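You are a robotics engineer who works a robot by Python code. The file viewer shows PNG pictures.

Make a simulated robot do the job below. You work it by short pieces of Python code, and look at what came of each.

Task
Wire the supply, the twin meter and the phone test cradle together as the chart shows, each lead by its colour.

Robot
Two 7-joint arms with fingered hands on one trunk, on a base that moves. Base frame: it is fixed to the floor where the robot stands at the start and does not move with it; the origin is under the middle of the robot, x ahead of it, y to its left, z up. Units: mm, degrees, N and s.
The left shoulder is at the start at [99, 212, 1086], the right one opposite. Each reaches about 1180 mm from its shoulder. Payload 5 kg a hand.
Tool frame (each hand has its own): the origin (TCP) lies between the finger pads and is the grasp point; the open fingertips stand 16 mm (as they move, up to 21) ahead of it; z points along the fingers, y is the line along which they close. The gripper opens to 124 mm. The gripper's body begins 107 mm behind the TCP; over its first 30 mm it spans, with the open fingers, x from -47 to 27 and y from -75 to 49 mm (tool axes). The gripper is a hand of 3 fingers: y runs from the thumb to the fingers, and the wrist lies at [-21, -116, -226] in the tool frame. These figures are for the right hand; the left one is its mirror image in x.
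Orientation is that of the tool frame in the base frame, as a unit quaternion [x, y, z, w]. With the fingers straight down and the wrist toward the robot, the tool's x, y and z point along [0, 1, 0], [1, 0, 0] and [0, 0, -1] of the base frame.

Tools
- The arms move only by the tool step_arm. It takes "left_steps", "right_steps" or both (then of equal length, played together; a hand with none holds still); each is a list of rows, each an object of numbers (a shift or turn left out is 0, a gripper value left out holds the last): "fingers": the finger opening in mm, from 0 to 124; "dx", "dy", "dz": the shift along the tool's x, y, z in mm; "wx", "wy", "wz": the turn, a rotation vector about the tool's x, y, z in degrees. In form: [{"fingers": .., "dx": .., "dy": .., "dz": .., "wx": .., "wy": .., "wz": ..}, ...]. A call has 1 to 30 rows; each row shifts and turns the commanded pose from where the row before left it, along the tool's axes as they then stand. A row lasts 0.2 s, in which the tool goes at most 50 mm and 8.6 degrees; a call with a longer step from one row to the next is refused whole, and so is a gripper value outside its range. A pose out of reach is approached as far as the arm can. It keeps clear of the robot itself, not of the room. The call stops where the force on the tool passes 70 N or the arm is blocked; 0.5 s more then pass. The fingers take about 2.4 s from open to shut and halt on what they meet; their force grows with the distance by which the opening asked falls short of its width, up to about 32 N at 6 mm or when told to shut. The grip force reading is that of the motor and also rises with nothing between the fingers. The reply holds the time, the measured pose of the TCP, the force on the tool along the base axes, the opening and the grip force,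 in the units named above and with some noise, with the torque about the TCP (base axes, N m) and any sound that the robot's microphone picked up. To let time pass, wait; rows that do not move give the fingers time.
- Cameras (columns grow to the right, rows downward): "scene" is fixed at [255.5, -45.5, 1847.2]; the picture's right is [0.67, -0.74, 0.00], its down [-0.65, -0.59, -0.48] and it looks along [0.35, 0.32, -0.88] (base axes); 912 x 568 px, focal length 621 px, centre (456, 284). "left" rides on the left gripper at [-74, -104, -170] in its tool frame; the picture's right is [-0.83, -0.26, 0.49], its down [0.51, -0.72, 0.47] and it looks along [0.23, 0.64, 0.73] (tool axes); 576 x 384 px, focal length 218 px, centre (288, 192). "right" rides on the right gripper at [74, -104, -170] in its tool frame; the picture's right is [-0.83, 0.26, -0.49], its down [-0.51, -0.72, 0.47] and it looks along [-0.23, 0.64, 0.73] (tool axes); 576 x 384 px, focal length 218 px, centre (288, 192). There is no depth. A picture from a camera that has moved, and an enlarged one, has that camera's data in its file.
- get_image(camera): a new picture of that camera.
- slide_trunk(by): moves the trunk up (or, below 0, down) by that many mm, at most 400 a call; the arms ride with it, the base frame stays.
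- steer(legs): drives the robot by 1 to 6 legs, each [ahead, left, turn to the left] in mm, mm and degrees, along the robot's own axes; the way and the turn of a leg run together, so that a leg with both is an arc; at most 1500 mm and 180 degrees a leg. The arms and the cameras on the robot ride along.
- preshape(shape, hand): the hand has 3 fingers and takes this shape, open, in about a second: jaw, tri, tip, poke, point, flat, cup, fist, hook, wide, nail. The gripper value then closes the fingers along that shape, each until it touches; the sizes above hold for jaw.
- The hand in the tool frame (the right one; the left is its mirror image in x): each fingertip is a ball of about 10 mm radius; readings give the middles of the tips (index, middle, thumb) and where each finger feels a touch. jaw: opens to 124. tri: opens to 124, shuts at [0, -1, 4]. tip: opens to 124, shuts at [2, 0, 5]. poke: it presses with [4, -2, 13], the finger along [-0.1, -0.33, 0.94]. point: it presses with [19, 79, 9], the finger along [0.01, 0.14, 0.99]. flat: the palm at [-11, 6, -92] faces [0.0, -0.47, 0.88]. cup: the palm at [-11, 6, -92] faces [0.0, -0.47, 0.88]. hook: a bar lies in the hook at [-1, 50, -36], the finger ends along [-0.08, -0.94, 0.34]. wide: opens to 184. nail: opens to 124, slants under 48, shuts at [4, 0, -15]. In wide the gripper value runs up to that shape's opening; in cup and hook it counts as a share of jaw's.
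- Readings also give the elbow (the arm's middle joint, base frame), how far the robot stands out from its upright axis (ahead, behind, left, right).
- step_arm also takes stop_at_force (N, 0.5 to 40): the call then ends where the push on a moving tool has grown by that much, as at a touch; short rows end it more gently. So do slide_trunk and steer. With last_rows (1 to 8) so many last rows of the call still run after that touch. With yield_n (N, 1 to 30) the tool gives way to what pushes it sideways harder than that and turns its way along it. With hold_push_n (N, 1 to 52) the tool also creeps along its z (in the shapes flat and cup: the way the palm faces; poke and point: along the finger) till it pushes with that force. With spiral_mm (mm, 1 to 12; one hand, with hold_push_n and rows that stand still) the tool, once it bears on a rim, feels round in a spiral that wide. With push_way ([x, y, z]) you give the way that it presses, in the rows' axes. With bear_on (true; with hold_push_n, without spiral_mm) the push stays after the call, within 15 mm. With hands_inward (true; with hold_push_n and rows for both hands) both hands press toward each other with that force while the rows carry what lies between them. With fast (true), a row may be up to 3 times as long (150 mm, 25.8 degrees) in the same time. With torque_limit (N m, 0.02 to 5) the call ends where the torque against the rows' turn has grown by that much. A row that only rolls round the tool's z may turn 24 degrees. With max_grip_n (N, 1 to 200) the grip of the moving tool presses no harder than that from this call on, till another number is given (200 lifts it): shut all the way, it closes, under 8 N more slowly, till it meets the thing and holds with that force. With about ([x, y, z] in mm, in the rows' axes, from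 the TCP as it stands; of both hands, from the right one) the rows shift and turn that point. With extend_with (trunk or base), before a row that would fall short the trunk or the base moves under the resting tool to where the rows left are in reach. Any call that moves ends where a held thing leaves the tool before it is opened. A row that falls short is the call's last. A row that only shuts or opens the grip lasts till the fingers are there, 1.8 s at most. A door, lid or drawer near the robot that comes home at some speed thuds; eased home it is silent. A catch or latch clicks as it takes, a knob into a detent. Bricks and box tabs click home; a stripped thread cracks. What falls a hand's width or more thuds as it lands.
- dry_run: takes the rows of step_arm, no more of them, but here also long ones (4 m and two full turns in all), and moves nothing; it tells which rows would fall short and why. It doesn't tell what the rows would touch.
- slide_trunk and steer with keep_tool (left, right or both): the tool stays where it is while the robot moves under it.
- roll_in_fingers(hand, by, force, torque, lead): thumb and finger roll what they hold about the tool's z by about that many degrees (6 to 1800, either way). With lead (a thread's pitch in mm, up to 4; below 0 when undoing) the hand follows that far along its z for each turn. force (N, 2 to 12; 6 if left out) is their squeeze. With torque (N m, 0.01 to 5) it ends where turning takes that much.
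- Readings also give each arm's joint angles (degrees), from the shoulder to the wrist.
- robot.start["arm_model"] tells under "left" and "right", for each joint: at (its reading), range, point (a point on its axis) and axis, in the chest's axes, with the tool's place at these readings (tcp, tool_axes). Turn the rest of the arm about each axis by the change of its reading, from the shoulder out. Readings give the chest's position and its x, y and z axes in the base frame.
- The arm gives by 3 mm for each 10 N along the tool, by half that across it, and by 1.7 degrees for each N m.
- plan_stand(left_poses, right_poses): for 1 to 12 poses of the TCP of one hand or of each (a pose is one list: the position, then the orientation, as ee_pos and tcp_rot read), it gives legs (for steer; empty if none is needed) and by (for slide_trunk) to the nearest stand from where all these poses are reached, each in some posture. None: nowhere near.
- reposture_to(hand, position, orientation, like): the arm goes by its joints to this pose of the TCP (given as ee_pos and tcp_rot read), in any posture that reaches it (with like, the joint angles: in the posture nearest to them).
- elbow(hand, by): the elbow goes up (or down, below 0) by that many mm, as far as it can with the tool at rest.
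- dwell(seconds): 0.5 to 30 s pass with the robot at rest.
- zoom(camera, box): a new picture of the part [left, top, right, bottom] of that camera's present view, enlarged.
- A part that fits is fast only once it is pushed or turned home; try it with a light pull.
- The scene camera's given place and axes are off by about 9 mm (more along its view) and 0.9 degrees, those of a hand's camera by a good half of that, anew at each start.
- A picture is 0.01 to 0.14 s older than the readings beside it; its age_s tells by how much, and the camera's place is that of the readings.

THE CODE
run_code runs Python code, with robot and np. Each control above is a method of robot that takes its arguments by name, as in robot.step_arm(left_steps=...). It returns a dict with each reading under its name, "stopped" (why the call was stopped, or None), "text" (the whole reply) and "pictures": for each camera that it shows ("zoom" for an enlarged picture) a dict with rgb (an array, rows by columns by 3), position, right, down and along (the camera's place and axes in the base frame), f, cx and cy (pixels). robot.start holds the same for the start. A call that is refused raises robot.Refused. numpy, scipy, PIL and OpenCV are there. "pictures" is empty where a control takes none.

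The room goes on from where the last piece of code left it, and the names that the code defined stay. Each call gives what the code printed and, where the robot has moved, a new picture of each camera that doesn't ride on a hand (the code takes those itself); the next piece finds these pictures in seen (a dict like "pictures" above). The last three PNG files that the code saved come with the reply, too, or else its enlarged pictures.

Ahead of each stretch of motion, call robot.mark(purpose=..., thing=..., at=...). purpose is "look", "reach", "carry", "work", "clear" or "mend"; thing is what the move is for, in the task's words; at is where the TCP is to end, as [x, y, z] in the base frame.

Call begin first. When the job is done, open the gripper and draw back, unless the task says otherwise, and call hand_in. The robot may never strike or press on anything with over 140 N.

Request:
begin()

```text
The code runs in /workdir/runs/start0.
t: 0.0
left_ee_pos: [552.0, 540.3, 1057.5]
left_tcp_rot: [0.707, 0.707, 0.0, 0.0]
left_force: [-0.6, 0.3, 0.3]
left_wrist_torque: [-0.01, -0.04, 0.02]
left_gripper_width: 123.9
left_finger_force: 0.0
left_shape: jaw
left_fingertips: [[-9.1, 70.6, 3.6], [16.5, 71.0, 5.3], [-1.0, -72.0, 1.7]]
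left_joint angles: [40.0, 74.2, 36.8, 119.9, 79.8, -98.8, 20.1]
left_elbow: [134.6, 678.7, 981.5]
right_ee_pos: [657.0, 4.3, 1090.1]
right_tcp_rot: [0.707, 0.707, 0.0, -0.001]
right_force: [0.1, -0.4, 0.0]
right_wrist_torque: [0.01, 0.0, 0.03]
right_gripper_width: 123.8
right_finger_force: 0.1
right_shape: jaw
right_fingertips: [[8.5, 71.1, 4.6], [-15.3, 71.6, 5.5], [-0.5, -71.9, 1.7]]
right_joint angles: [124.9, 27.1, -57.3, 118.1, 63.9, -115.2, 75.2]
right_elbow: [538.0, -400.6, 1097.4]
trunk travel left (down, up): [-275.0, 288.0]
robot x, y, heading: [-2.5, -0.1, -0.3]
stands out: [754.0, 297.0, 762.0, 491.0]
chest position: [82.1, 0.2, 1098.6]
chest axes: [[0.8074, 0.0, -0.59], [0.0, 1.0, 0.0], [0.59, 0.0, 0.8074]]
at 0 s; pictures: scene
```

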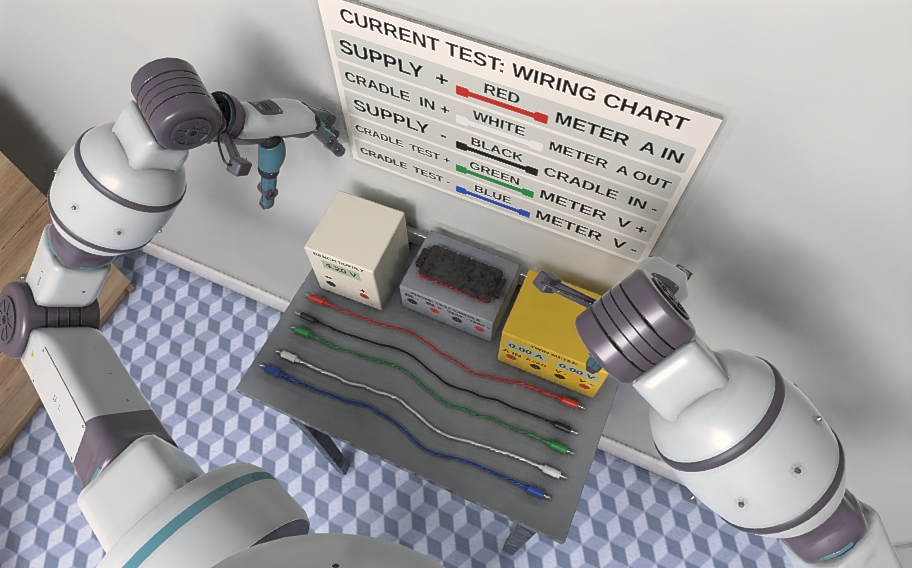

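```python
from PIL import Image
import json
print({k:(v if k not in ('pictures',) else None) for k,v in robot.start.items()})
p=robot.start['pictures']['scene']
print({k:v for k,v in p.items() if k!='rgb'})
def sv(pic,name):
    Image.fromarray(np.asarray(pic['rgb']).astype(np.uint8)).save(name)
z1=robot.zoom(camera='scene',box=[310,0,730,270])['pictures']['zoom']; sv(z1,'z1.png')
z2=robot.zoom(camera='scene',box=[290,180,630,410])['pictures']['zoom']; sv(z2,'z2.png')
z3=robot.zoom(camera='scene',box=[230,270,630,550])['pictures']['zoom']; sv(z3,'z3.png')
print({k:v for k,v in z1.items() if k!='rgb'}, z1['rgb'].shape)
```

```text
{'stopped': None, 'text': 't: 0.0\nleft_ee_pos: [552.0, 540.3, 1057.5]\nleft_tcp_rot: [0.707, 0.707, 0.0, 0.0]\nleft_force: [-0.6, 0.3, 0.3]\nleft_wrist_torque: [-0.01, -0.04, 0.02]\nleft_gripper_width: 123.9\nleft_finger_force: 0.0\nleft_shape: jaw\nleft_fingertips: [[-9.1, 70.6, 3.6], [16.5, 71.0, 5.3], [-1.0, -72.0, 1.7]]\nleft_joint angles: [40.0, 74.2, 36.8, 119.9, 79.8, -98.8, 20.1]\nleft_elbow: [134.6, 678.7, 981.5]\nright_ee_pos: [657.0, 4.3, 1090.1]\nright_tcp_rot: [0.707, 0.707, 0.0, -0.001]\nright_force: [0.1, -0.4, 0.0]\nright_wrist_torque: [0.01, 0.0, 0.03]\nright_gripper_width: 123.8\nright_finger_force: 0.1\nright_shape: jaw\nright_fingertips: [[8.5, 71.1, 4.6], [-15.3, 71.6, 5.5], [-0.5, -71.9, 1.7]]\nright_joint angles: [124.9, 27.1, -57.3, 118.1, 63.9, -115.2, 75.2]\nright_elbow: [538.0, -400.6, 1097.4]\ntrunk travel left (down, up): [-275.0, 288.0]\nrobot x, y, heading: [-2.5, -0.1, -0.3]\nstands out: [754.0, 297.0, 762.0, 491.0]\nchest position: [82.1, 0.2, 1098.6]\nchest axes: [[0.8074, 0.0, -0.59], [0.0, 1.0, 0.0], [0.59, 0.0, 0.8074]]', 't': 0.0, 'left_ee_pos': [552.0, 540.3, 1057.5], 'left_tcp_rot': [0.707, 0.707, 0.0, 0.0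], 'left_force': [-0.6, 0.3, 0.3], 'left_wrist_torque': [-0.01, -0.04, 0.02], 'left_gripper_width': 123.9, 'left_finger_force': 0.0, 'left_shape': 'jaw', 'left_fingertips': [[-9.1, 70.6, 3.6], [16.5, 71.0, 5.3], [-1.0, -72.0, 1.7]], 'left_joint angles': [40.0, 74.2, 36.8, 119.9, 79.8, -98.8, 20.1], 'left_elbow': [134.6, 678.7, 981.5], 'right_ee_pos': [657.0, 4.3, 1090.1], 'right_tcp_rot': [0.707, 0.707, 0.0, -0.001], 'right_force': [0.1, -0.4, 0.0], 'right_wrist_torque': [0.01, 0.0, 0.03], 'right_gripper_width': 123.8, 'right_finger_force': 0.1, 'right_shape': 'jaw', 'right_fingertips': [[8.5, 71.1, 4.6], [-15.3, 71.6, 5.5], [-0.5, -71.9, 1.7]], 'right_joint angles': [124.9, 27.1, -57.3, 118.1, 63.9, -115.2, 75.2], 'right_elbow': [538.0, -400.6, 1097.4], 'trunk travel left (down, up)': [-275.0, 288.0], 'robot x, y, heading': [-2.5, -0.1, -0.3], 'stands out': [754.0, 297.0, 762.0, 491.0], 'chest position': [82.1, 0.2, 1098.6], 'chest axes': [[0.8074, 0.0, -0.59], [0.0, 1.0, 0.0], [0.59, 0.0, 0.8074]], 'pictures': None, 'arm_model': {'left': {'at': [40.04, 74.21, 36.79, 119.94, 79.8, -98.79, 20.07], 'range': [[-66.0, 170.0], [-23.0, 147.0], [-147.0, 147.0], [2.0, 144.0], [-164.0, 164.0], [-115.0, 115.0], [-172.0, 172.0]], 'point': [[20.0, 127.9, 0.0], [20.0, 211.7, 0.0], [45.1, 349.8, -29.9], [112.4, 677.9, -65.3], [139.6, 662.9, 77.2], [176.4, 561.0, 357.2], [229.1, 561.0, 341.3]], 'axis': [[0.0, -1.0, 0.0], [0.7656, 0.0, 0.6433], [-0.175, -0.9623, 0.2083], [0.9543, -0.2179, -0.2048], [-0.1227, 0.3391, -0.9327], [-0.0994, -0.9393, -0.3284], [-0.9571, 0.0, 0.2897]], 'slides': [False, False, False, False, False, False, False], 'tcp': [403.0, 539.7, 243.5], 'tool_axes': [[0.0, 1.0, 0.0], [0.8074, 0.0, 0.59], [0.59, 0.0, -0.8074]]}, 'right': {'at': [124.9, 27.05, -57.26, 118.06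, 63.9, -115.17, 75.18], 'range': [[-66.0, 170.0], [-23.0, 147.0], [-147.0, 147.0], [2.0, 144.0], [-164.0, 164.0], [-115.0, 115.0], [-172.0, 172.0]], 'point': [[20.0, -128.0, 0.0], [20.0, -211.7, 0.0], [124.8, -277.0, 73.1], [369.6, -402.4, 267.5], [344.8, -280.5, 343.6], [242.8, -17.8, 447.2], [295.4, -17.8, 431.2]], 'axis': [[0.0, -1.0, 0.0], [0.5721, 0.0, -0.8202], [0.7304, -0.4548, 0.5095], [-0.683, -0.4816, 0.5492], [-0.3397, 0.875, 0.3449], [0.2802, -0.2559, 0.9252], [0.9571, -0.0002, -0.2899]], 'slides': [False, False, False, False, False, False, False], 'tcp': [469.3, 3.5, 333.4], 'tool_axes': [[0.0002, 1.0, 0.0001], [0.8075, -0.0002, 0.5899], [0.5899, 0.0, -0.8075]]}}}
{'position': array([ 255.5,  -45.5, 1847.2]), 'right': array([ 0.6703, -0.7421,  0.    ]), 'down': array([-0.6528, -0.5897, -0.4756]), 'along': array([ 0.3529,  0.3188, -0.8797]), 'f': 621.3, 'cx': 456.0, 'cy': 284.0, 'age_s': 0.099}
{'position': array([ 255.5,  -45.5, 1847.2]), 'right': array([ 0.6703, -0.7421,  0.    ]), 'down': array([-0.6528, -0.5897, -0.4756]), 'along': array([ 0.3529,  0.3188, -0.8797]), 'f': 1307.0, 'cx': 321.4, 'cy': 597.5, 'age_s': 0.099} (568, 912, 3)
at 0 s; pictures: z1.png, z2.png, z3.png
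```

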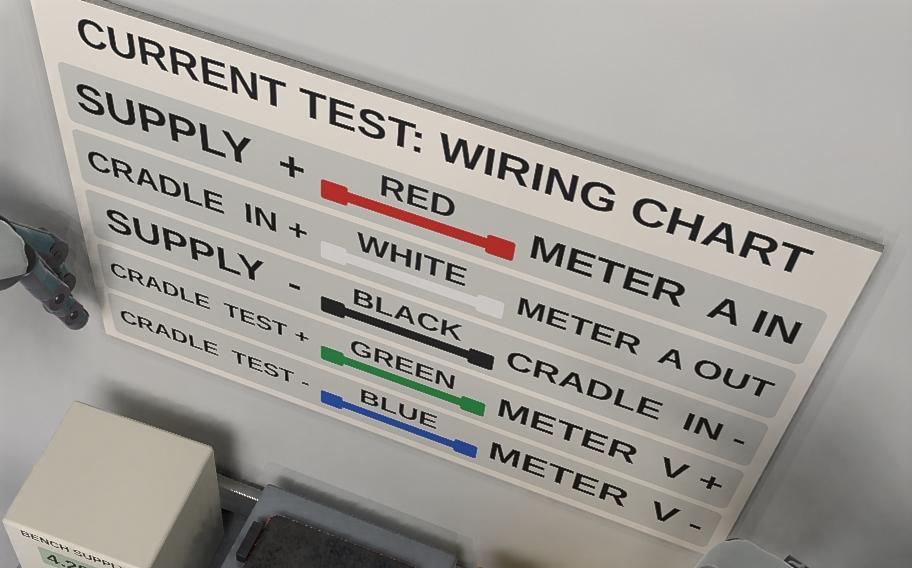

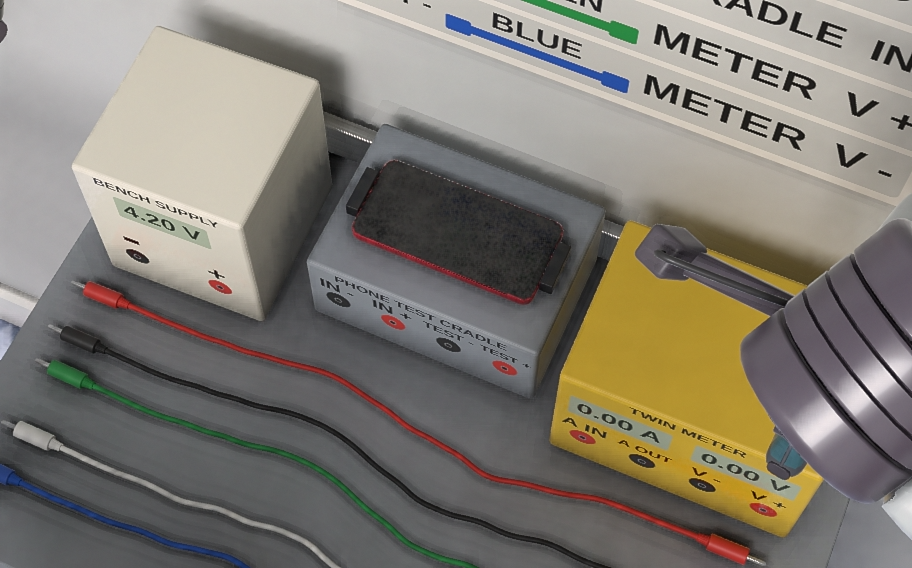

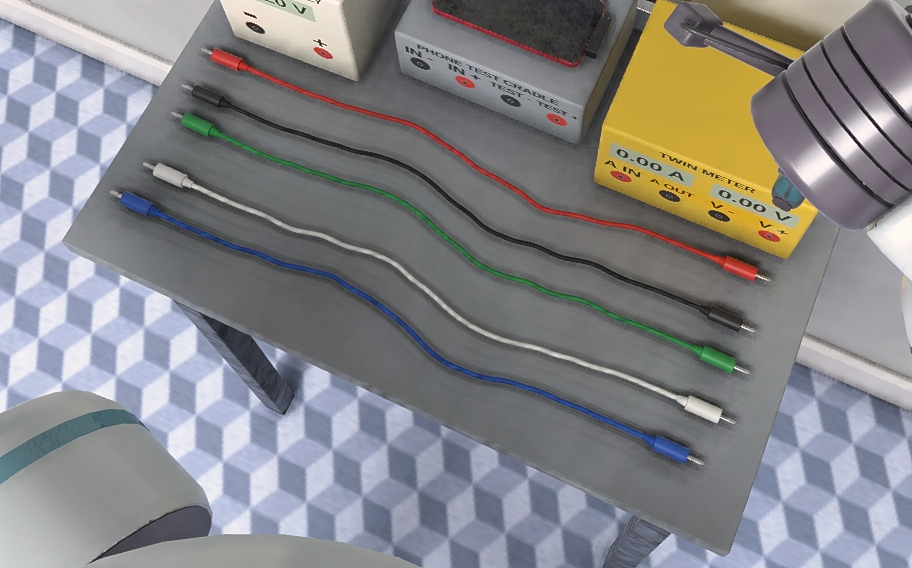

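```python
L0=robot.get_image(camera='left')['pictures']['left']; R0=robot.get_image(camera='right')['pictures']['right']
def up(pic,name,k=2):
    im=Image.fromarray(np.asarray(pic['rgb']).astype(np.uint8)); im.resize((im.width*k,im.height*k),Image.LANCZOS).save(name)
up(L0,'l.png'); up(R0,'r.png')
for p in (L0,R0): print({k:v for k,v in p.items() if k!='rgb'})
```

```text
{'position': array([ 449.1,  465.6, 1227.7]), 'right': array([-0.2616, -0.8301, -0.4924]), 'down': array([-0.7212,  0.5072, -0.4719]), 'along': array([ 0.6415,  0.2317, -0.7313]), 'f': 217.7, 'cx': 288.0, 'cy': 192.0, 'age_s': 0.029}
{'position': array([ 556.4,   76.9, 1260.8]), 'right': array([ 0.263 , -0.83  ,  0.4919]), 'down': array([-0.7217, -0.5077, -0.4707]), 'along': array([ 0.6404, -0.2312, -0.7324]), 'f': 217.7, 'cx': 288.0, 'cy': 192.0, 'age_s': 0.044}
at 0 s; pictures: l.png, r.png
```

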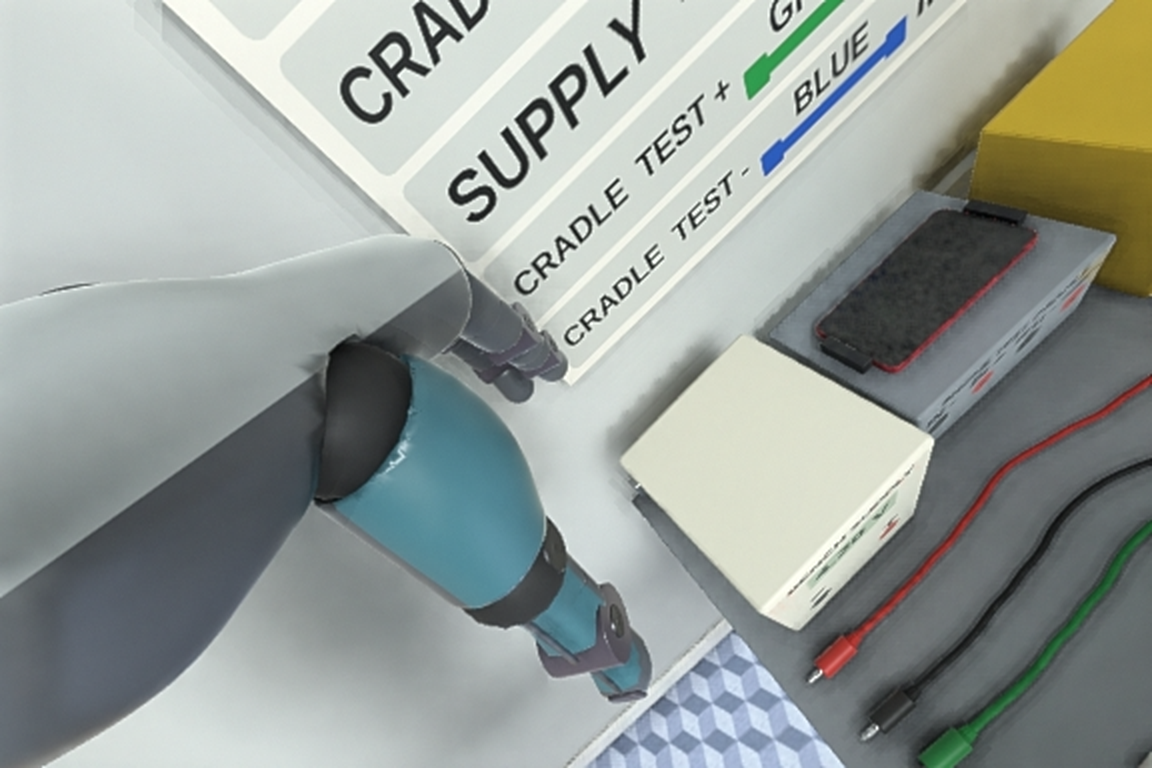

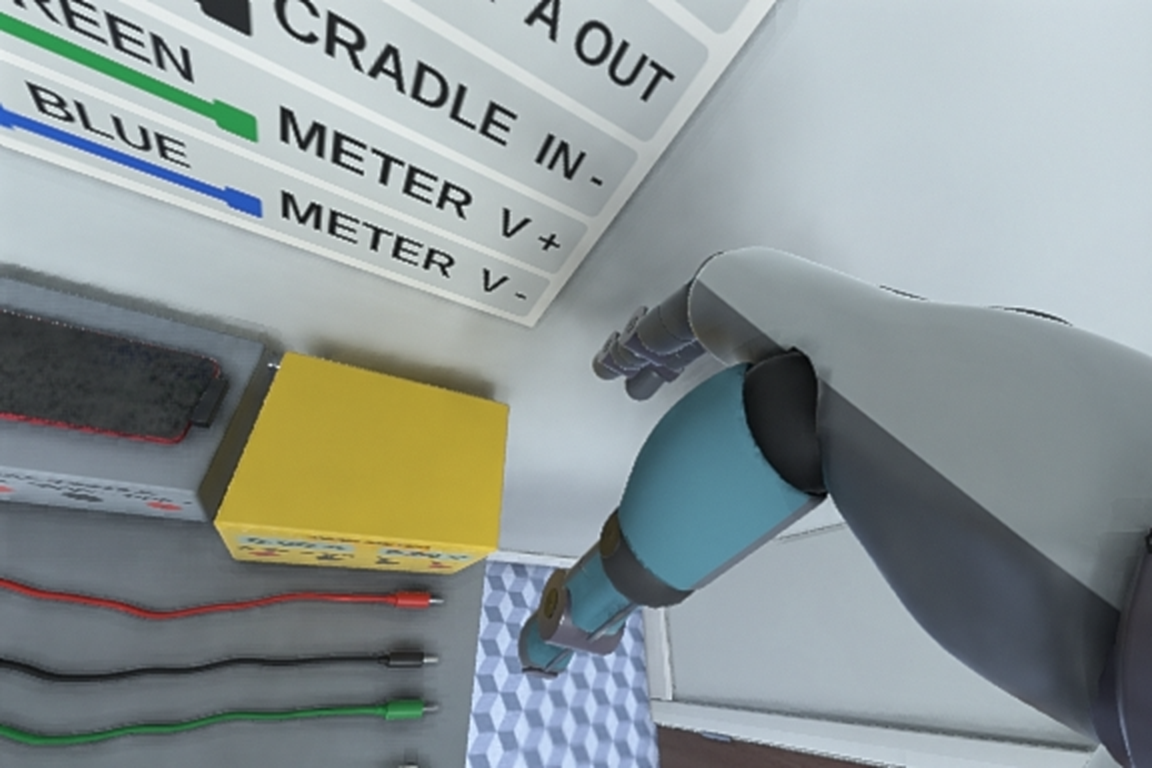

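```python
def Z(cam,box,name=None):
    p=robot.zoom(camera=cam,box=box)['pictures']['zoom']
    if name: sv(p,name)
    return p
zs1=Z('scene',[250,270,402,365+0],'a.png')
zs2=Z('scene',[490,380,642,475],'b.png')
zs3=Z('scene',[490,320,642,415],'c.png')
for p in (zs1,zs2,zs3): print(p['f'],p['cx'],p['cy'],p['rgb'].shape)
```

```text
3714.5 1233.3 83.7 (568, 912, 3)
3714.5 -201.7 -574.0 (568, 912, 3)
3714.5 -201.7 -215.2 (568, 912, 3)
at 0 s; pictures: a.png, b.png, c.png
```

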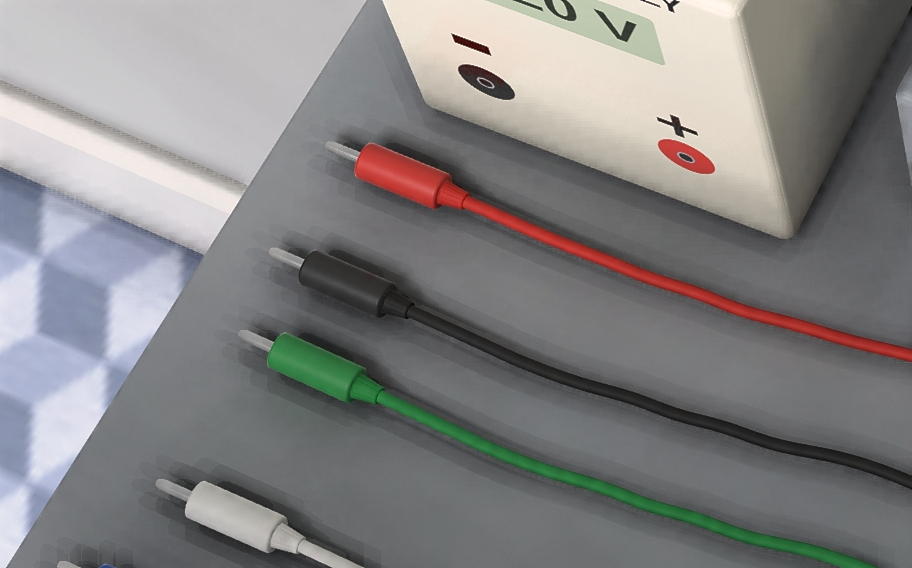

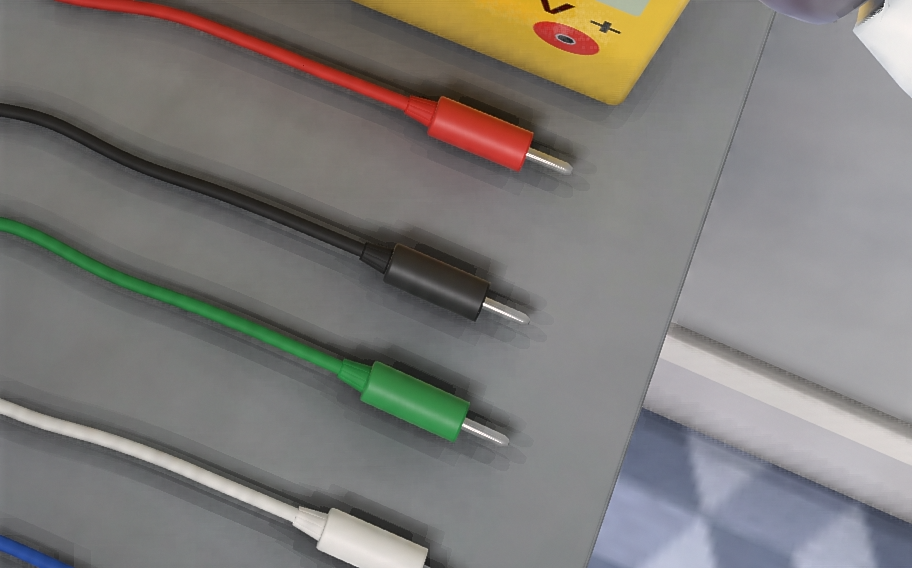

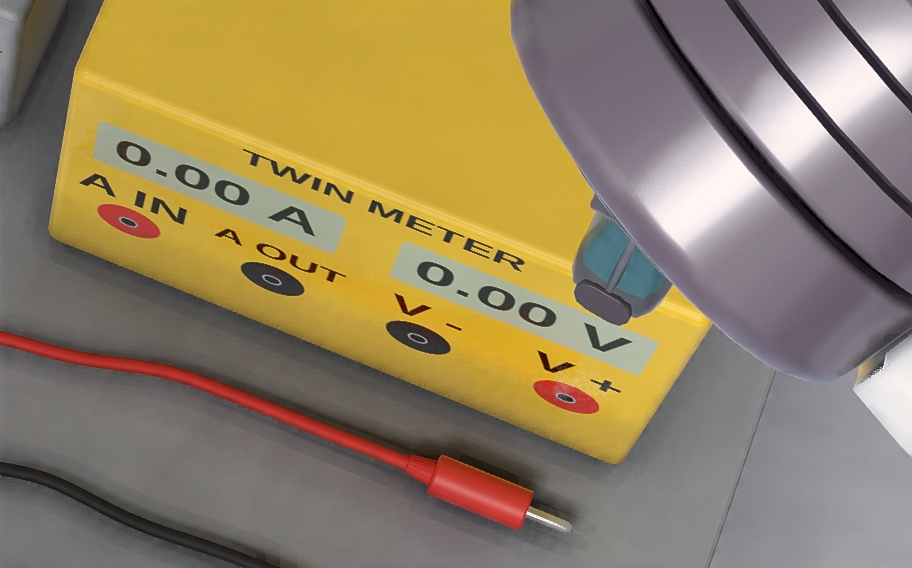

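```python
zl1=Z('left',[360,255,552,383],'a.png')
zl2=Z('left',[400,80,576,250],'b.png')
zr1=Z('right',[80,245,272,373],'c.png')
for p in (zl1,zl2,zr1): print(p['f'],p['cx'],p['cy'],p['rgb'].shape)
```

```text
653.0 -216.0 -189.0 (384, 576, 3)
491.6 -74.5 253.0 (384, 576, 3)
653.0 624.0 -159.0 (384, 576, 3)
at 0 s; pictures: a.png, b.png, c.png
```

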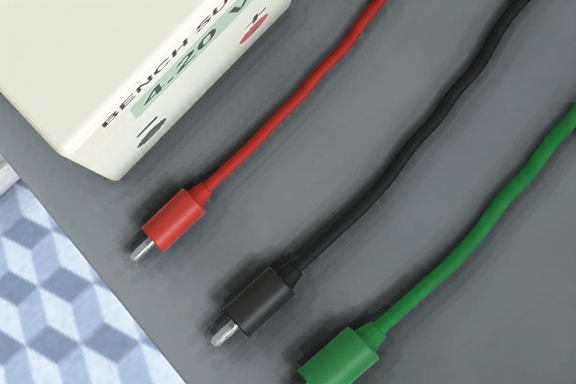

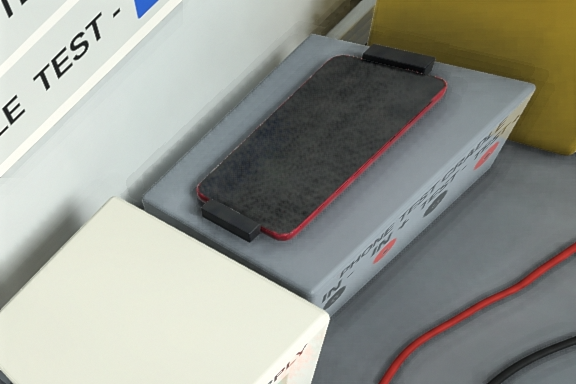

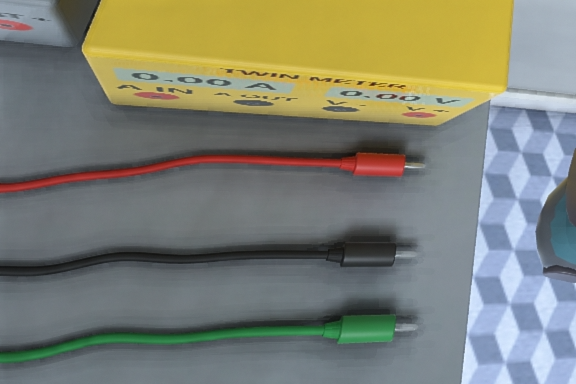

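```python
def ray(p,u,v):
    d=np.array(p['along'])+np.array(p['right'])*(u-p['cx'])/p['f']+np.array(p['down'])*(v-p['cy'])/p['f']
    return np.array(p['position'],float),d/np.linalg.norm(d)
def tri(*rs):
    A=np.zeros((3,3));b=np.zeros(3)
    for o,d in rs:
        M=np.eye(3)-np.outer(d,d);A+=M;b+=M@o
    x=np.linalg.solve(A,b)
    return x,[round(float(np.linalg.norm(np.cross(x-o,d))),1) for o,d in rs]
def onz(p,u,v,z):
    o,d=ray(p,u,v);return o+d*(z-o[2])/d[2]
def proj(p,X):
    v=np.array(X,float)-np.array(p['position']);z=v@np.array(p['along'])
    return np.array([p['cx']+p['f']*(v@np.array(p['right']))/z,p['cy']+p['f']*(v@np.array(p['down']))/z])
np.set_printoptions(precision=1,suppress=True)
for n,a,b in [('redLtip',(zs1,326,146),(zl1,132,259)),('blkLtip',(zs1,269,252),(zl1,213,343)),('sup-',(zs1,486,82),(zl1,151,135)),('sup+',(zs1,686,157),(zl1,254,28)),
 ('supcorner',(zs1,427,104),(zl1,116,180)),
 ('redRtip',(zs2,573,170),(zr1,425,166)),('blkRtip',(zs2,529,320),(zr1,416,254)),('grnRtip',(zs2,509,442),(zr1,417,327)),
 ('Ain',(zs3,128,221),(zr1,157,96)),('Aout',(zs3,272,279),(zr1,253,103)),('V-',(zs3,418,338),(zr1,341,109)),('V+',(zs3,566,397),(zr1,419,115)),('mcorner',(zs3,616,463),(zr1,438,125))]:
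    print(n,*tri(ray(*a),ray(*b)))
zs4=Z('scene',[380,255,532,350],'a.png')
zs5=Z('scene',[235,325,387,420],'b.png')
zs6=Z('scene',[470,430,622,525],'c.png')
```

```text
redLtip [453.  503.7 854.2] [2.0, 2.0]
blkLtip [419.4 491.  850.9] [1.3, 1.3]
sup- [491.1 469.2 882.2] [4.1, 4.1]
sup+ [513.9 409.1 877.3] [4.6, 4.6]
supcorner [482.6 493.7 850.8] [3.2, 3.2]
redRtip [623.8  -1.9 865.9] [4.6, 4.6]
blkRtip [586.8 -18.  854.5] [5.2, 5.2]
grnRtip [559.  -34.  848.9] [5.7, 5.7]
Ain [605.1 135.3 879.8] [9.4, 9.4]
Aout [613.   94.5 899.3] [7.7, 7.7]
V- [623.5  56.4 907.4] [6.0, 6.0]
V+ [636.2  19.3 906.4] [4.2, 4.2]
mcorner [644.4   0.9 870.2] [3.8, 3.8]
at 0 s; pictures: a.png, b.png, c.png
```

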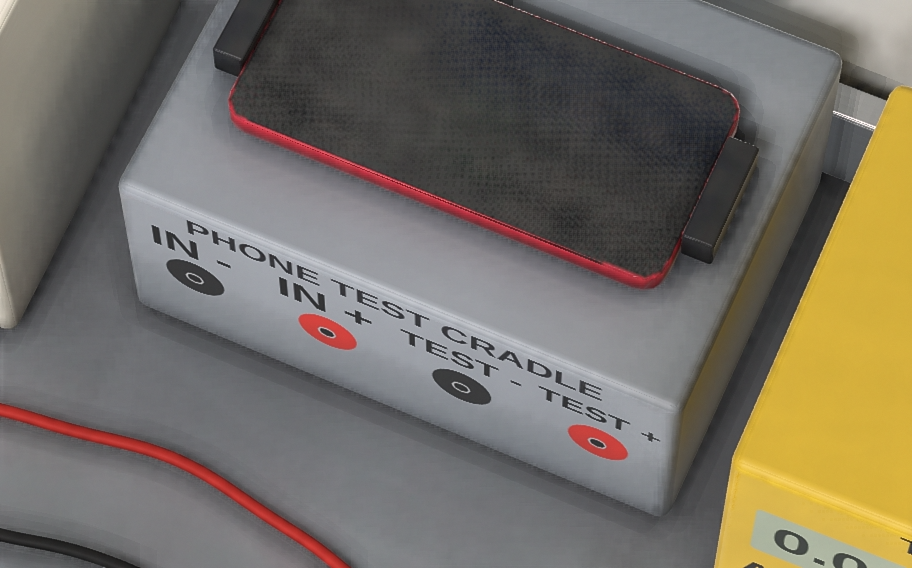

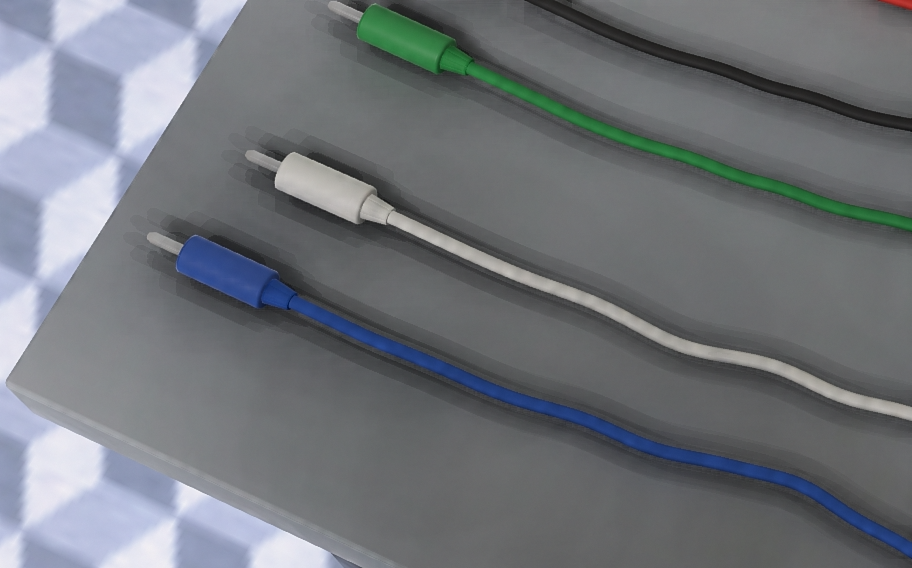

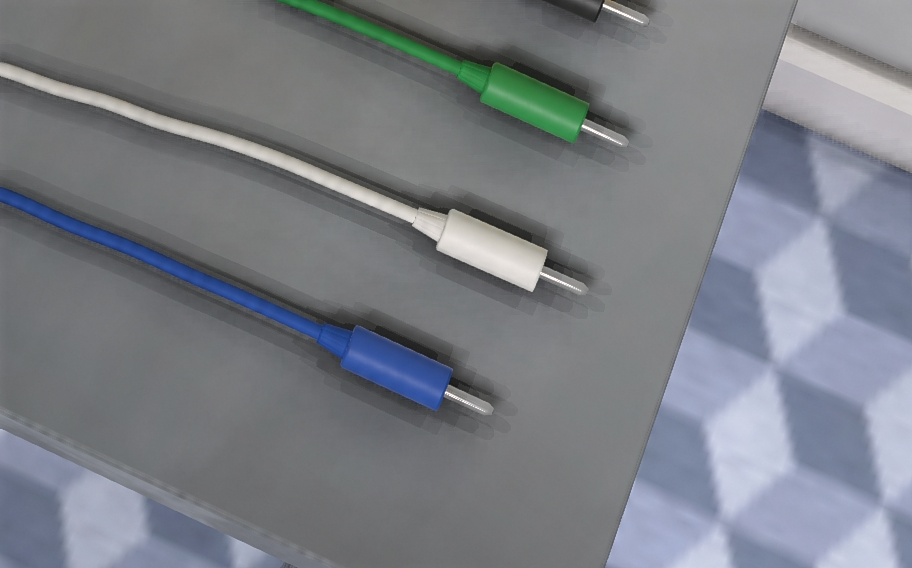

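```python
zs7=Z('scene',[285,180,437,275],'a.png')
zl3=Z('left',[300,155,492,283],'b.png')
zr2=Z('right',[0,140,270,320],'c.png')
for p in (zs7,zl3,zr2): print(p['f'],p['cx'],p['cy'],p['rgb'].shape)
```

```text
3714.5 1024.0 621.8 (568, 912, 3)
653.0 -36.0 111.0 (384, 576, 3)
464.3 614.4 110.9 (384, 576, 3)
at 0 s; pictures: a.png, b.png, c.png
```

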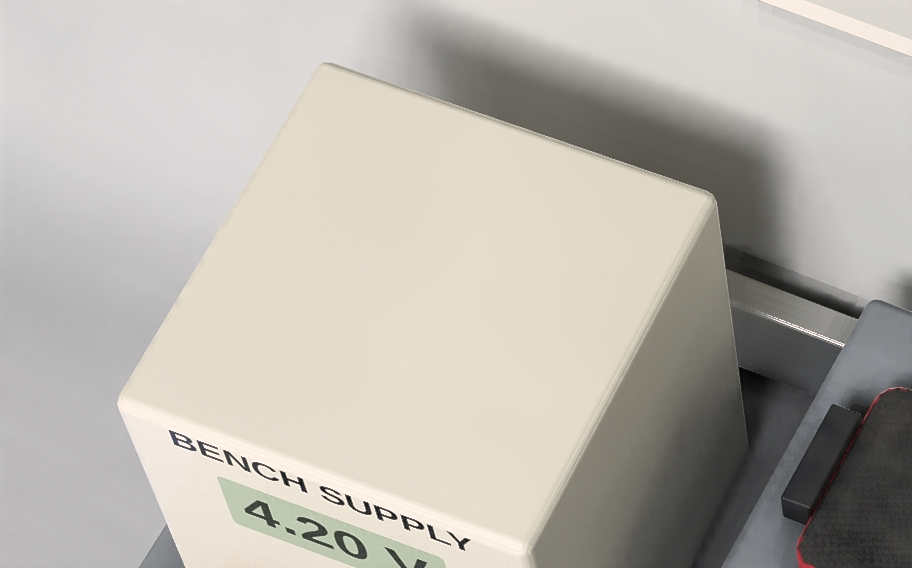

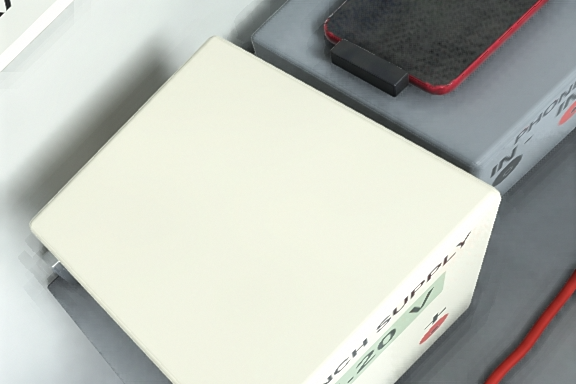

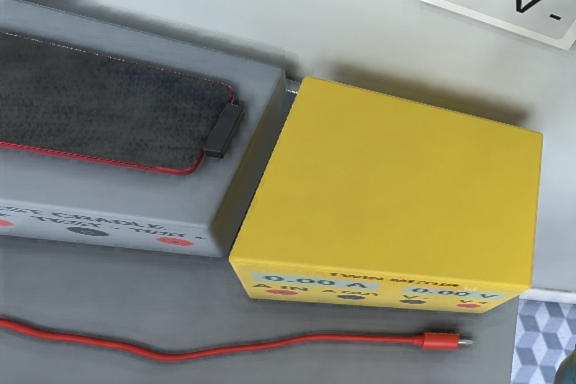

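```python
from scipy.spatial.transform import Rotation as Rot
from scipy.optimize import least_squares
S0=robot.start['pictures']['scene']
def camR(p): 
    M=np.array([p['right'],p['down'],p['along']],float).T
    U,_,Vt=np.linalg.svd(M); return U@Vt
def corr(p,e):
    # e: 3 shift (camera axes), 3 rot deg (camera axes)
    R=camR(p); R2=R@Rot.from_rotvec(np.radians(e[3:])).as_matrix()
    q=dict(p); q['position']=np.array(p['position'])+R@e[:3]; q['right'],q['down'],q['along']=R2.T
    return q
P0={'zt':848.,'r':7.}
for b,(x,y,w,d,h) in {'S':(482,494,110,140,130),'C':(530,350,170,120,80),'M':(590,160,170,120,100)}.items():
    P0.update({b+'x':x,b+'y':y,b+'a':19.,b+'w':w,b+'d':d,b+'h':h,b+'sh':32.})
SOCK={'S-':('S',25),'S+':('S',85),'IN-':('C',22),'IN+':('C',64),'T-':('C',106),'T+':('C',148),'AIN':('M',22),'AOUT':('M',64),'V-':('M',106),'V+':('M',148)}
for k,(b,u) in SOCK.items(): P0['u'+k]=u
def boxpt(P,b,u,d,h):
    a=np.radians(P[b+'a']);n=np.array([np.cos(a),np.sin(a),0]);t=np.array([np.sin(a),-np.cos(a),0])
    return np.array([P[b+'x'],P[b+'y'],P['zt']])+t*u+n*d+np.array([0,0,h])
def point(P,name):
    if name in SOCK:
        b=SOCK[name][0]; return boxpt(P,b,P['u'+name],0,P[b+'sh'])
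    if name[0] in 'SCM' and name[1]==':':
        b=name[0];t,f,l=name[2:]
        return boxpt(P,b,P[b+'w']*(l=='r'),P[b+'d']*(f=='b'),P[b+'h']*(t=='t'))
    if name.startswith('p:'): return np.array([P[name+'x'],P[name+'y'],P['zt']+P['r']])
    return np.array([P[name+'x'],P[name+'y'],P[name+'z']])
OBS=[]
def ob(name,cam,pic,u,v,s): OBS.append((name,cam,{k:pic[k] for k in pic if k!='rgb'},u,v,s))
for n,l in {
'S:tbl':[('s',zs7,324,62),('l',zl3,29,227)],'S:tbr':[('s',zs7,716,194),('l',zl3,216,36)],'S:tfl':[('s',zs7,117,403),('l',zl1,60,153)],'S:tfr':[('s',zs7,529,556),('l',zl3,501,194)],
'S:bfl':[('s',zs1,426,104),('l',zl1,115,181)],'S:bfr':[('s',zs1,790,240)],
'C:tfl':[('s',zs4,120,184)],'C:tfr':[('s',zs4,679,406),('l',zl2,536,85),('r',zr2,208,226)],'C:tbr':[('s',zs4,842,53),('r',zr2,285,65),('l',zl2,311,34)],
'C:bfl':[('s',zs4,139,303)],'C:bfr':[('s',zs4,662,517),('r',zr2,222,257)],
'M:tfl':[('s',zs3,76,72),('r',zr2,229,259)],'M:tbl':[('s',zs4,897,86),('r',zr2,306,76)],'M:tfr':[('r',zr2,529,287),('s',zs3,712,322)],'M:bfl':[('s',zs3,49,236),('r',zr1,110,103)],
'M:bfr':[('s',zs3,616,465),('r',zr1,438,125)],'M:tbr':[('r',zr2,543,133)]}.items():
    for c,p,u,v in l: ob(n,c,p,u,v,4. if c=='s' else 2.)
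for n,l in {'S-':[('s',zs1,486,82),('l',zl1,151,135)],'S+':[('s',zs1,686,157),('l',zl1,254,28),('l',zl3,433,330)],
'IN-':[('s',zs4,195,277),('l',zl2,334,298),('l',zl3,507,170)],'IN+':[('s',zs4,327,332),('l',zl2,385,250)],'T-':[('s',zs4,461,387),('l',zl2,435,204),('r',zr2,87,231)],'T+':[('s',zs4,597,442),('l',zl2,487,156),('r',zr2,175,241)],
'AIN':[('s',zs3,128,221),('r',zr1,157,96)],'AOUT':[('s',zs3,272,279),('r',zr1,253,103)],'V-':[('s',zs3,418,338),('r',zr1,341,109)],'V+':[('s',zs3,566,397),('r',zr1,419,115)],
'p:rL':[('s',zs1,326,146),('l',zl1,132,259)],'p:kL':[('s',zs1,269,252),('l',zl1,213,343)],'p:rR':[('s',zs2,573,170),('r',zr1,425,166)],'p:kR':[('s',zs2,529,320),('r',zr1,416,254)],'p:gR':[('s',zs2,509,442),('r',zr1,417,327)]}.items():
    for c,p,u,v in l: ob(n,c,p,u,v,1.5 if c=='s' else 1.2)
    if n.startswith('p:'):
        X=onz(l[0][1],l[0][2],l[0][3],855);P0[n+'x'],P0[n+'y']=X[:2]
for c in 'slr':
    for i in range(6): P0[c+str(i)]=0.
def E(P,c): return np.array([P[c+str(i)] for i in range(6)])
PRI={'r':(7,.3)}
for c,k in (('s',1),('l',.55),('r',.55)):
    for i,s in enumerate([4.5,4.5,8,.55,.55,.55]): PRI[c+str(i)]=(0,s*k)
def solve(P0,verbose=True):
    keys=list(P0)
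    def res(x):
        P=dict(zip(keys,x));r=[]
        for n,c,p,u,v,s in OBS:
            r+=list((proj(corr(p,E(P,c)),point(P,n))-[u,v])/s)
        for k,(m,s) in PRI.items(): r.append((P[k]-m)/s)
        return np.array(r)
    o=least_squares(res,[P0[k] for k in keys],loss='soft_l1',f_scale=2.)
    P=dict(zip(keys,o.x));C=np.linalg.pinv(o.jac.T@o.jac);sd=dict(zip(keys,np.sqrt(np.diag(C))))
    if verbose:
        print('rms',np.sqrt(np.mean(o.fun**2)))
        for i,ob_ in enumerate(OBS):
            if np.abs(o.fun[2*i:2*i+2]).max()>2: print('big',ob_[0],ob_[1],o.fun[2*i:2*i+2]*ob_[5])
    return P,sd
P,sd=solve(P0)
print({k:(round(P[k],1),round(sd[k],1)) for k in P})
```

```text
rms 0.6313008543089981
big S- l [-1.1 -2.5]
{'zt': (np.float64(803.7), np.float64(6.0)), 'r': (np.float64(6.8), np.float64(0.3)), 'Sx': (np.float64(488.8), np.float64(3.0)), 'Sy': (np.float64(500.6), np.float64(3.0)), 'Sa': (np.float64(19.5), np.float64(0.3)), 'Sw': (np.float64(128.6), np.float64(1.4)), 'Sd': (np.float64(128.0), np.float64(1.4)), 'Sh': (np.float64(148.7), np.float64(2.3)), 'Ssh': (np.float64(38.7), np.float64(1.3)), 'Cx': (np.float64(565.2), np.float64(3.1)), 'Cy': (np.float64(357.0), np.float64(2.5)), 'Ca': (np.float64(17.6), np.float64(0.3)), 'Cw': (np.float64(177.2), np.float64(1.9)), 'Cd': (np.float64(129.6), np.float64(1.6)), 'Ch': (np.float64(81.9), np.float64(1.9)), 'Csh': (np.float64(39.9), np.float64(1.4)), 'Mx': (np.float64(601.8), np.float64(3.3)), 'My': (np.float64(155.9), np.float64(2.4)), 'Ma': (np.float64(18.3), np.float64(0.3)), 'Mw': (np.float64(177.8), np.float64(1.9)), 'Md': (np.float64(126.8), np.float64(1.8)), 'Mh': (np.float64(125.6), np.float64(2.4)), 'Msh': (np.float64(37.7), np.float64(1.5)), 'uS-': (np.float64(29.6), np.float64(0.8)), 'uS+': (np.float64(98.4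), np.float64(1.1)), 'uIN-': (np.float64(22.5), np.float64(1.0)), 'uIN+': (np.float64(66.8), np.float64(1.2)), 'uT-': (np.float64(110.5), np.float64(1.4)), 'uT+': (np.float64(154.8), np.float64(1.7)), 'uAIN': (np.float64(22.6), np.float64(0.6)), 'uAOUT': (np.float64(66.9), np.float64(0.9)), 'uV-': (np.float64(111.4), np.float64(1.3)), 'uV+': (np.float64(155.6), np.float64(1.7)), 'p:rLx': (np.float64(457.7), np.float64(3.0)), 'p:rLy': (np.float64(510.2), np.float64(3.2)), 'p:kLx': (np.float64(421.4), np.float64(2.9)), 'p:kLy': (np.float64(495.6), np.float64(3.1)), 'p:rRx': (np.float64(632.5), np.float64(3.6)), 'p:rRy': (np.float64(-14.7), np.float64(3.5)), 'p:kRx': (np.float64(589.1), np.float64(3.4)), 'p:kRy': (np.float64(-31.0), np.float64(3.6)), 'p:gRx': (np.float64(558.0), np.float64(3.3)), 'p:gRy': (np.float64(-47.3), np.float64(3.7)), 's0': (np.float64(2.1), np.float64(3.8)), 's1': (np.float64(3.2), np.float64(4.0)), 's2': (np.float64(-8.9), np.float64(6.4)), 's3': (np.float64(-0.6), np.float64(0.2)), 's4': (np.float64(0.3), np.float64(0.2)), 's5': (np.float64(0.2), np.float64(0.2)), 'l0': (np.float64(0.4), np.float64(2.2)), 'l1': (np.float64(-1.1), np.float64(2.2)), 'l2': (np.float64(4.4), np.float64(3.8)), 'l3': (np.float64(0.1), np.float64(0.2)), 'l4': (np.float64(-0.6), np.float64(0.2)), 'l5': (np.float64(-0.3), np.float64(0.2)), 'r0': (np.float64(-1.6), np.float64(2.3)), 'r1': (np.float64(-0.3), np.float64(2.0)), 'r2': (np.float64(-4.8), np.float64(3.7)), 'r3': (np.float64(-0.3), np.float64(0.3)), 'r4': (np.float64(0.0), np.float64(0.2)), 'r5': (np.float64(0.1), np.float64(0.2))}
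at 0 s; pictures: none, as the robot has not moved
```

```python
AT=np.radians(18.5)
eX=np.array([np.cos(AT),np.sin(AT),0]);eY=np.array([-np.sin(AT),np.cos(AT),0]);eZ=np.array([0,0,1.])
TB=np.array([eX,eY,eZ]).T
def T(X): return TB.T@np.array(X,float)
def B(x): return TB@np.array(x,float)
def sc(p): return corr(p,E(P,'s'))
zt=P['zt']
PL={'rL':(zs1,(326,146),(364,159),(444,191),(466,202)),'kL':(zs1,(269,252),(308,266),(387,300),(411,312)),'gL':(zs1,(238,334),(276,349),(358,385),(381,397)),
'wL':(zs5,(246,154),(284,169),(368,204),(390,216)),'bL':(zs5,(147,236),(186,252),(270,289),(294,301)),
'rR':(zs2,(573,170),(526,153),(435,116),(408,104)),'kR':(zs2,(529,320),(483,302),(391,262),(362,249)),'gR':(zs2,(509,442),(463,422),(368,381),(341,367)),
'wR':(zs6,(588,290),(541,272),(445,229),(416,216)),'bR':(zs6,(494,411),(445,390),(349,346),(319,332))}
for k,(p,*uv) in PL.items():
    X=[T(onz(sc(p),u,v,zt+7)) for u,v in uv]
    d=X[0]-X[3]
    print(k,'tip',X[0][:2],'mid',((X[1]+X[2])/2)[:2],'len',[round(np.linalg.norm(X[i]-X[i+1]),1) for i in range(3)],'ang',round(np.degrees(np.arctan2(d[1],d[0])),1))
print('dia',np.hypot(443-429,97-134)/zs2['f']*np.linalg.norm(onz(sc(zs2),435,116,zt+7)-sc(zs2)['position']))
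for k in SOCK: print(k,T(point(P,k)))
for k in ['S:tfl','S:tfr','S:tbr','C:tfl','C:tfr','M:tfl','M:tfr','M:tbr']: print(k,T(point(P,k)))
print('table',T(onz(sc(zs5),6,383,zt)),T(onz(sc(z3),727,553,zt)))
print('chart',T(tri(ray(sc(S0),352,158),ray(corr(L0,E(P,'l')),285,192))[0]))
print('cam',T(S0['position']))
```

```text
rL tip [595.6 338.2] mid [596.3 310.7] len [np.float64(13.2), np.float64(28.5), np.float64(8.2)] ang 90.2
kL tip [556.4 336. ] mid [556.8 308.5] len [np.float64(13.5), np.float64(28.1), np.float64(8.8)] ang 89.5
gL tip [528.5 330.7] mid [528.5 303. ] len [np.float64(13.2), np.float64(28.9), np.float64(8.4)] ang 88.9
wL tip [476.5 328.3] mid [476.9 301.1] len [np.float64(12.9), np.float64(28.7), np.float64(8.0)] ang 89.8
bL tip [442.3 341.8] mid [442.5 314.2] len [np.float64(13.3), np.float64(28.8), np.float64(8.4)] ang 89.6
rR tip [ 594.9 -214.7] mid [ 594.4 -186.9] len [np.float64(14.0), np.float64(27.6), np.float64(8.3)] ang -89.8
kR tip [ 548.6 -216.4] mid [ 548.7 -189.1] len [np.float64(13.5), np.float64(27.6), np.float64(8.8)] ang -90.7
gR tip [ 514.  -221.9] mid [ 514.3 -194.4] len [np.float64(13.5), np.float64(28.0), np.float64(8.3)] ang -91.4
wR tip [ 471.9 -224.1] mid [ 471.6 -196.8] len [np.float64(13.3), np.float64(27.9), np.float64(8.5)] ang -90.1
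bR tip [ 431.9 -210.9] mid [ 432.  -183.1] len [np.float64(13.9), np.float64(27.7), np.float64(8.7)] ang -90.8
dia 11.802087593959607
S- [622.9 290.  842.4]
S+ [624.2 221.2 842.4]
IN- [649.  136.7 843.6]
IN+ [648.3  92.4 843.6]
T- [647.6  48.7 843.6]
T+ [647.    4.4 843.6]
AIN [620.1 -65.7 841.4]
AOUT [ 620.  -110.   841.4]
V- [ 619.9 -154.6  841.4]
V+ [ 619.8 -198.8  841.4]
S:tfl [622.4 319.6 952.4]
S:tfr [624.7 191.  952.4]
S:tbr [752.7 193.3 952.4]
C:tfl [649.3 159.2 885.6]
C:tfr [646.6 -18.1 885.6]
M:tfl [620.2 -43.2 929.2]
M:tfr [ 619.7 -220.9  929.2]
M:tbr [ 746.5 -221.3  929.2]
table [388.2 358.7 803.7] [ 378.  -249.2  803.7]
chart [ 790.6  308.1 1003.6]
cam [ 227.9 -124.2 1847.2]
at 0 s; pictures: none, as the robot has not moved
```

```python
def Rtool(hand,yaw,tilt,roll=0.):
    # yaw: pin direction in table frame (deg, 0 = into boxes); tilt: lean toward the cord; roll: lean toward thumb side
    a=np.radians(yaw);p=np.array([np.cos(a),np.sin(a),0]);l=np.array([-np.sin(a),np.cos(a),0])
    t=np.radians(tilt);z=p*np.sin(t)-eZ*np.cos(t)
    y=-l if hand=='left' else l
    x=np.cross(y,z);R=np.array([x,y,z]).T
    sg=-1 if hand=='left' else 1
    R=Rot.from_rotvec(p*np.radians(roll)*sg).as_matrix()@R
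    return TB@R
def pose(X,R): return list(map(float,X))+list(map(float,Rot.from_matrix(R).as_quat()))
print(TB.T@Rtool('left',0,40,15)@[0,0,-1],TB.T@Rtool('right',0,40,15)@[0,0,-1])
for tilt in (30,45):
    Lp=[pose(B([x,y,zt+5]),Rtool('left',90,tilt)) for x,y in ((557,305),(442,310))]+[pose(B([x,y,zt+38]),Rtool('left',0,tilt)) for x,y in ((605,290),(605,221),(630,137),(630,4))]
    Rp=[pose(B([x,y,zt+5]),Rtool('right',-90,tilt)) for x,y in ((549,-186),(432,-180))]+[pose(B([x,y,zt+38]),Rtool('right',0,tilt)) for x,y in ((602,-199),(602,-66),(630,137))]
    print(tilt,robot.plan_stand(left_poses=Lp,right_poses=Rp)['text'])
h0=Z('scene',[200,70,400,230],'a.png')
```

```text
[-0.6  0.2  0.7] [-0.6 -0.2  0.7]
30 legs: [[0.0, -75.0, 0.0]]
by: 200.0
45 legs: []
by: 200.0
at 0 s; pictures: scene, a.png
```

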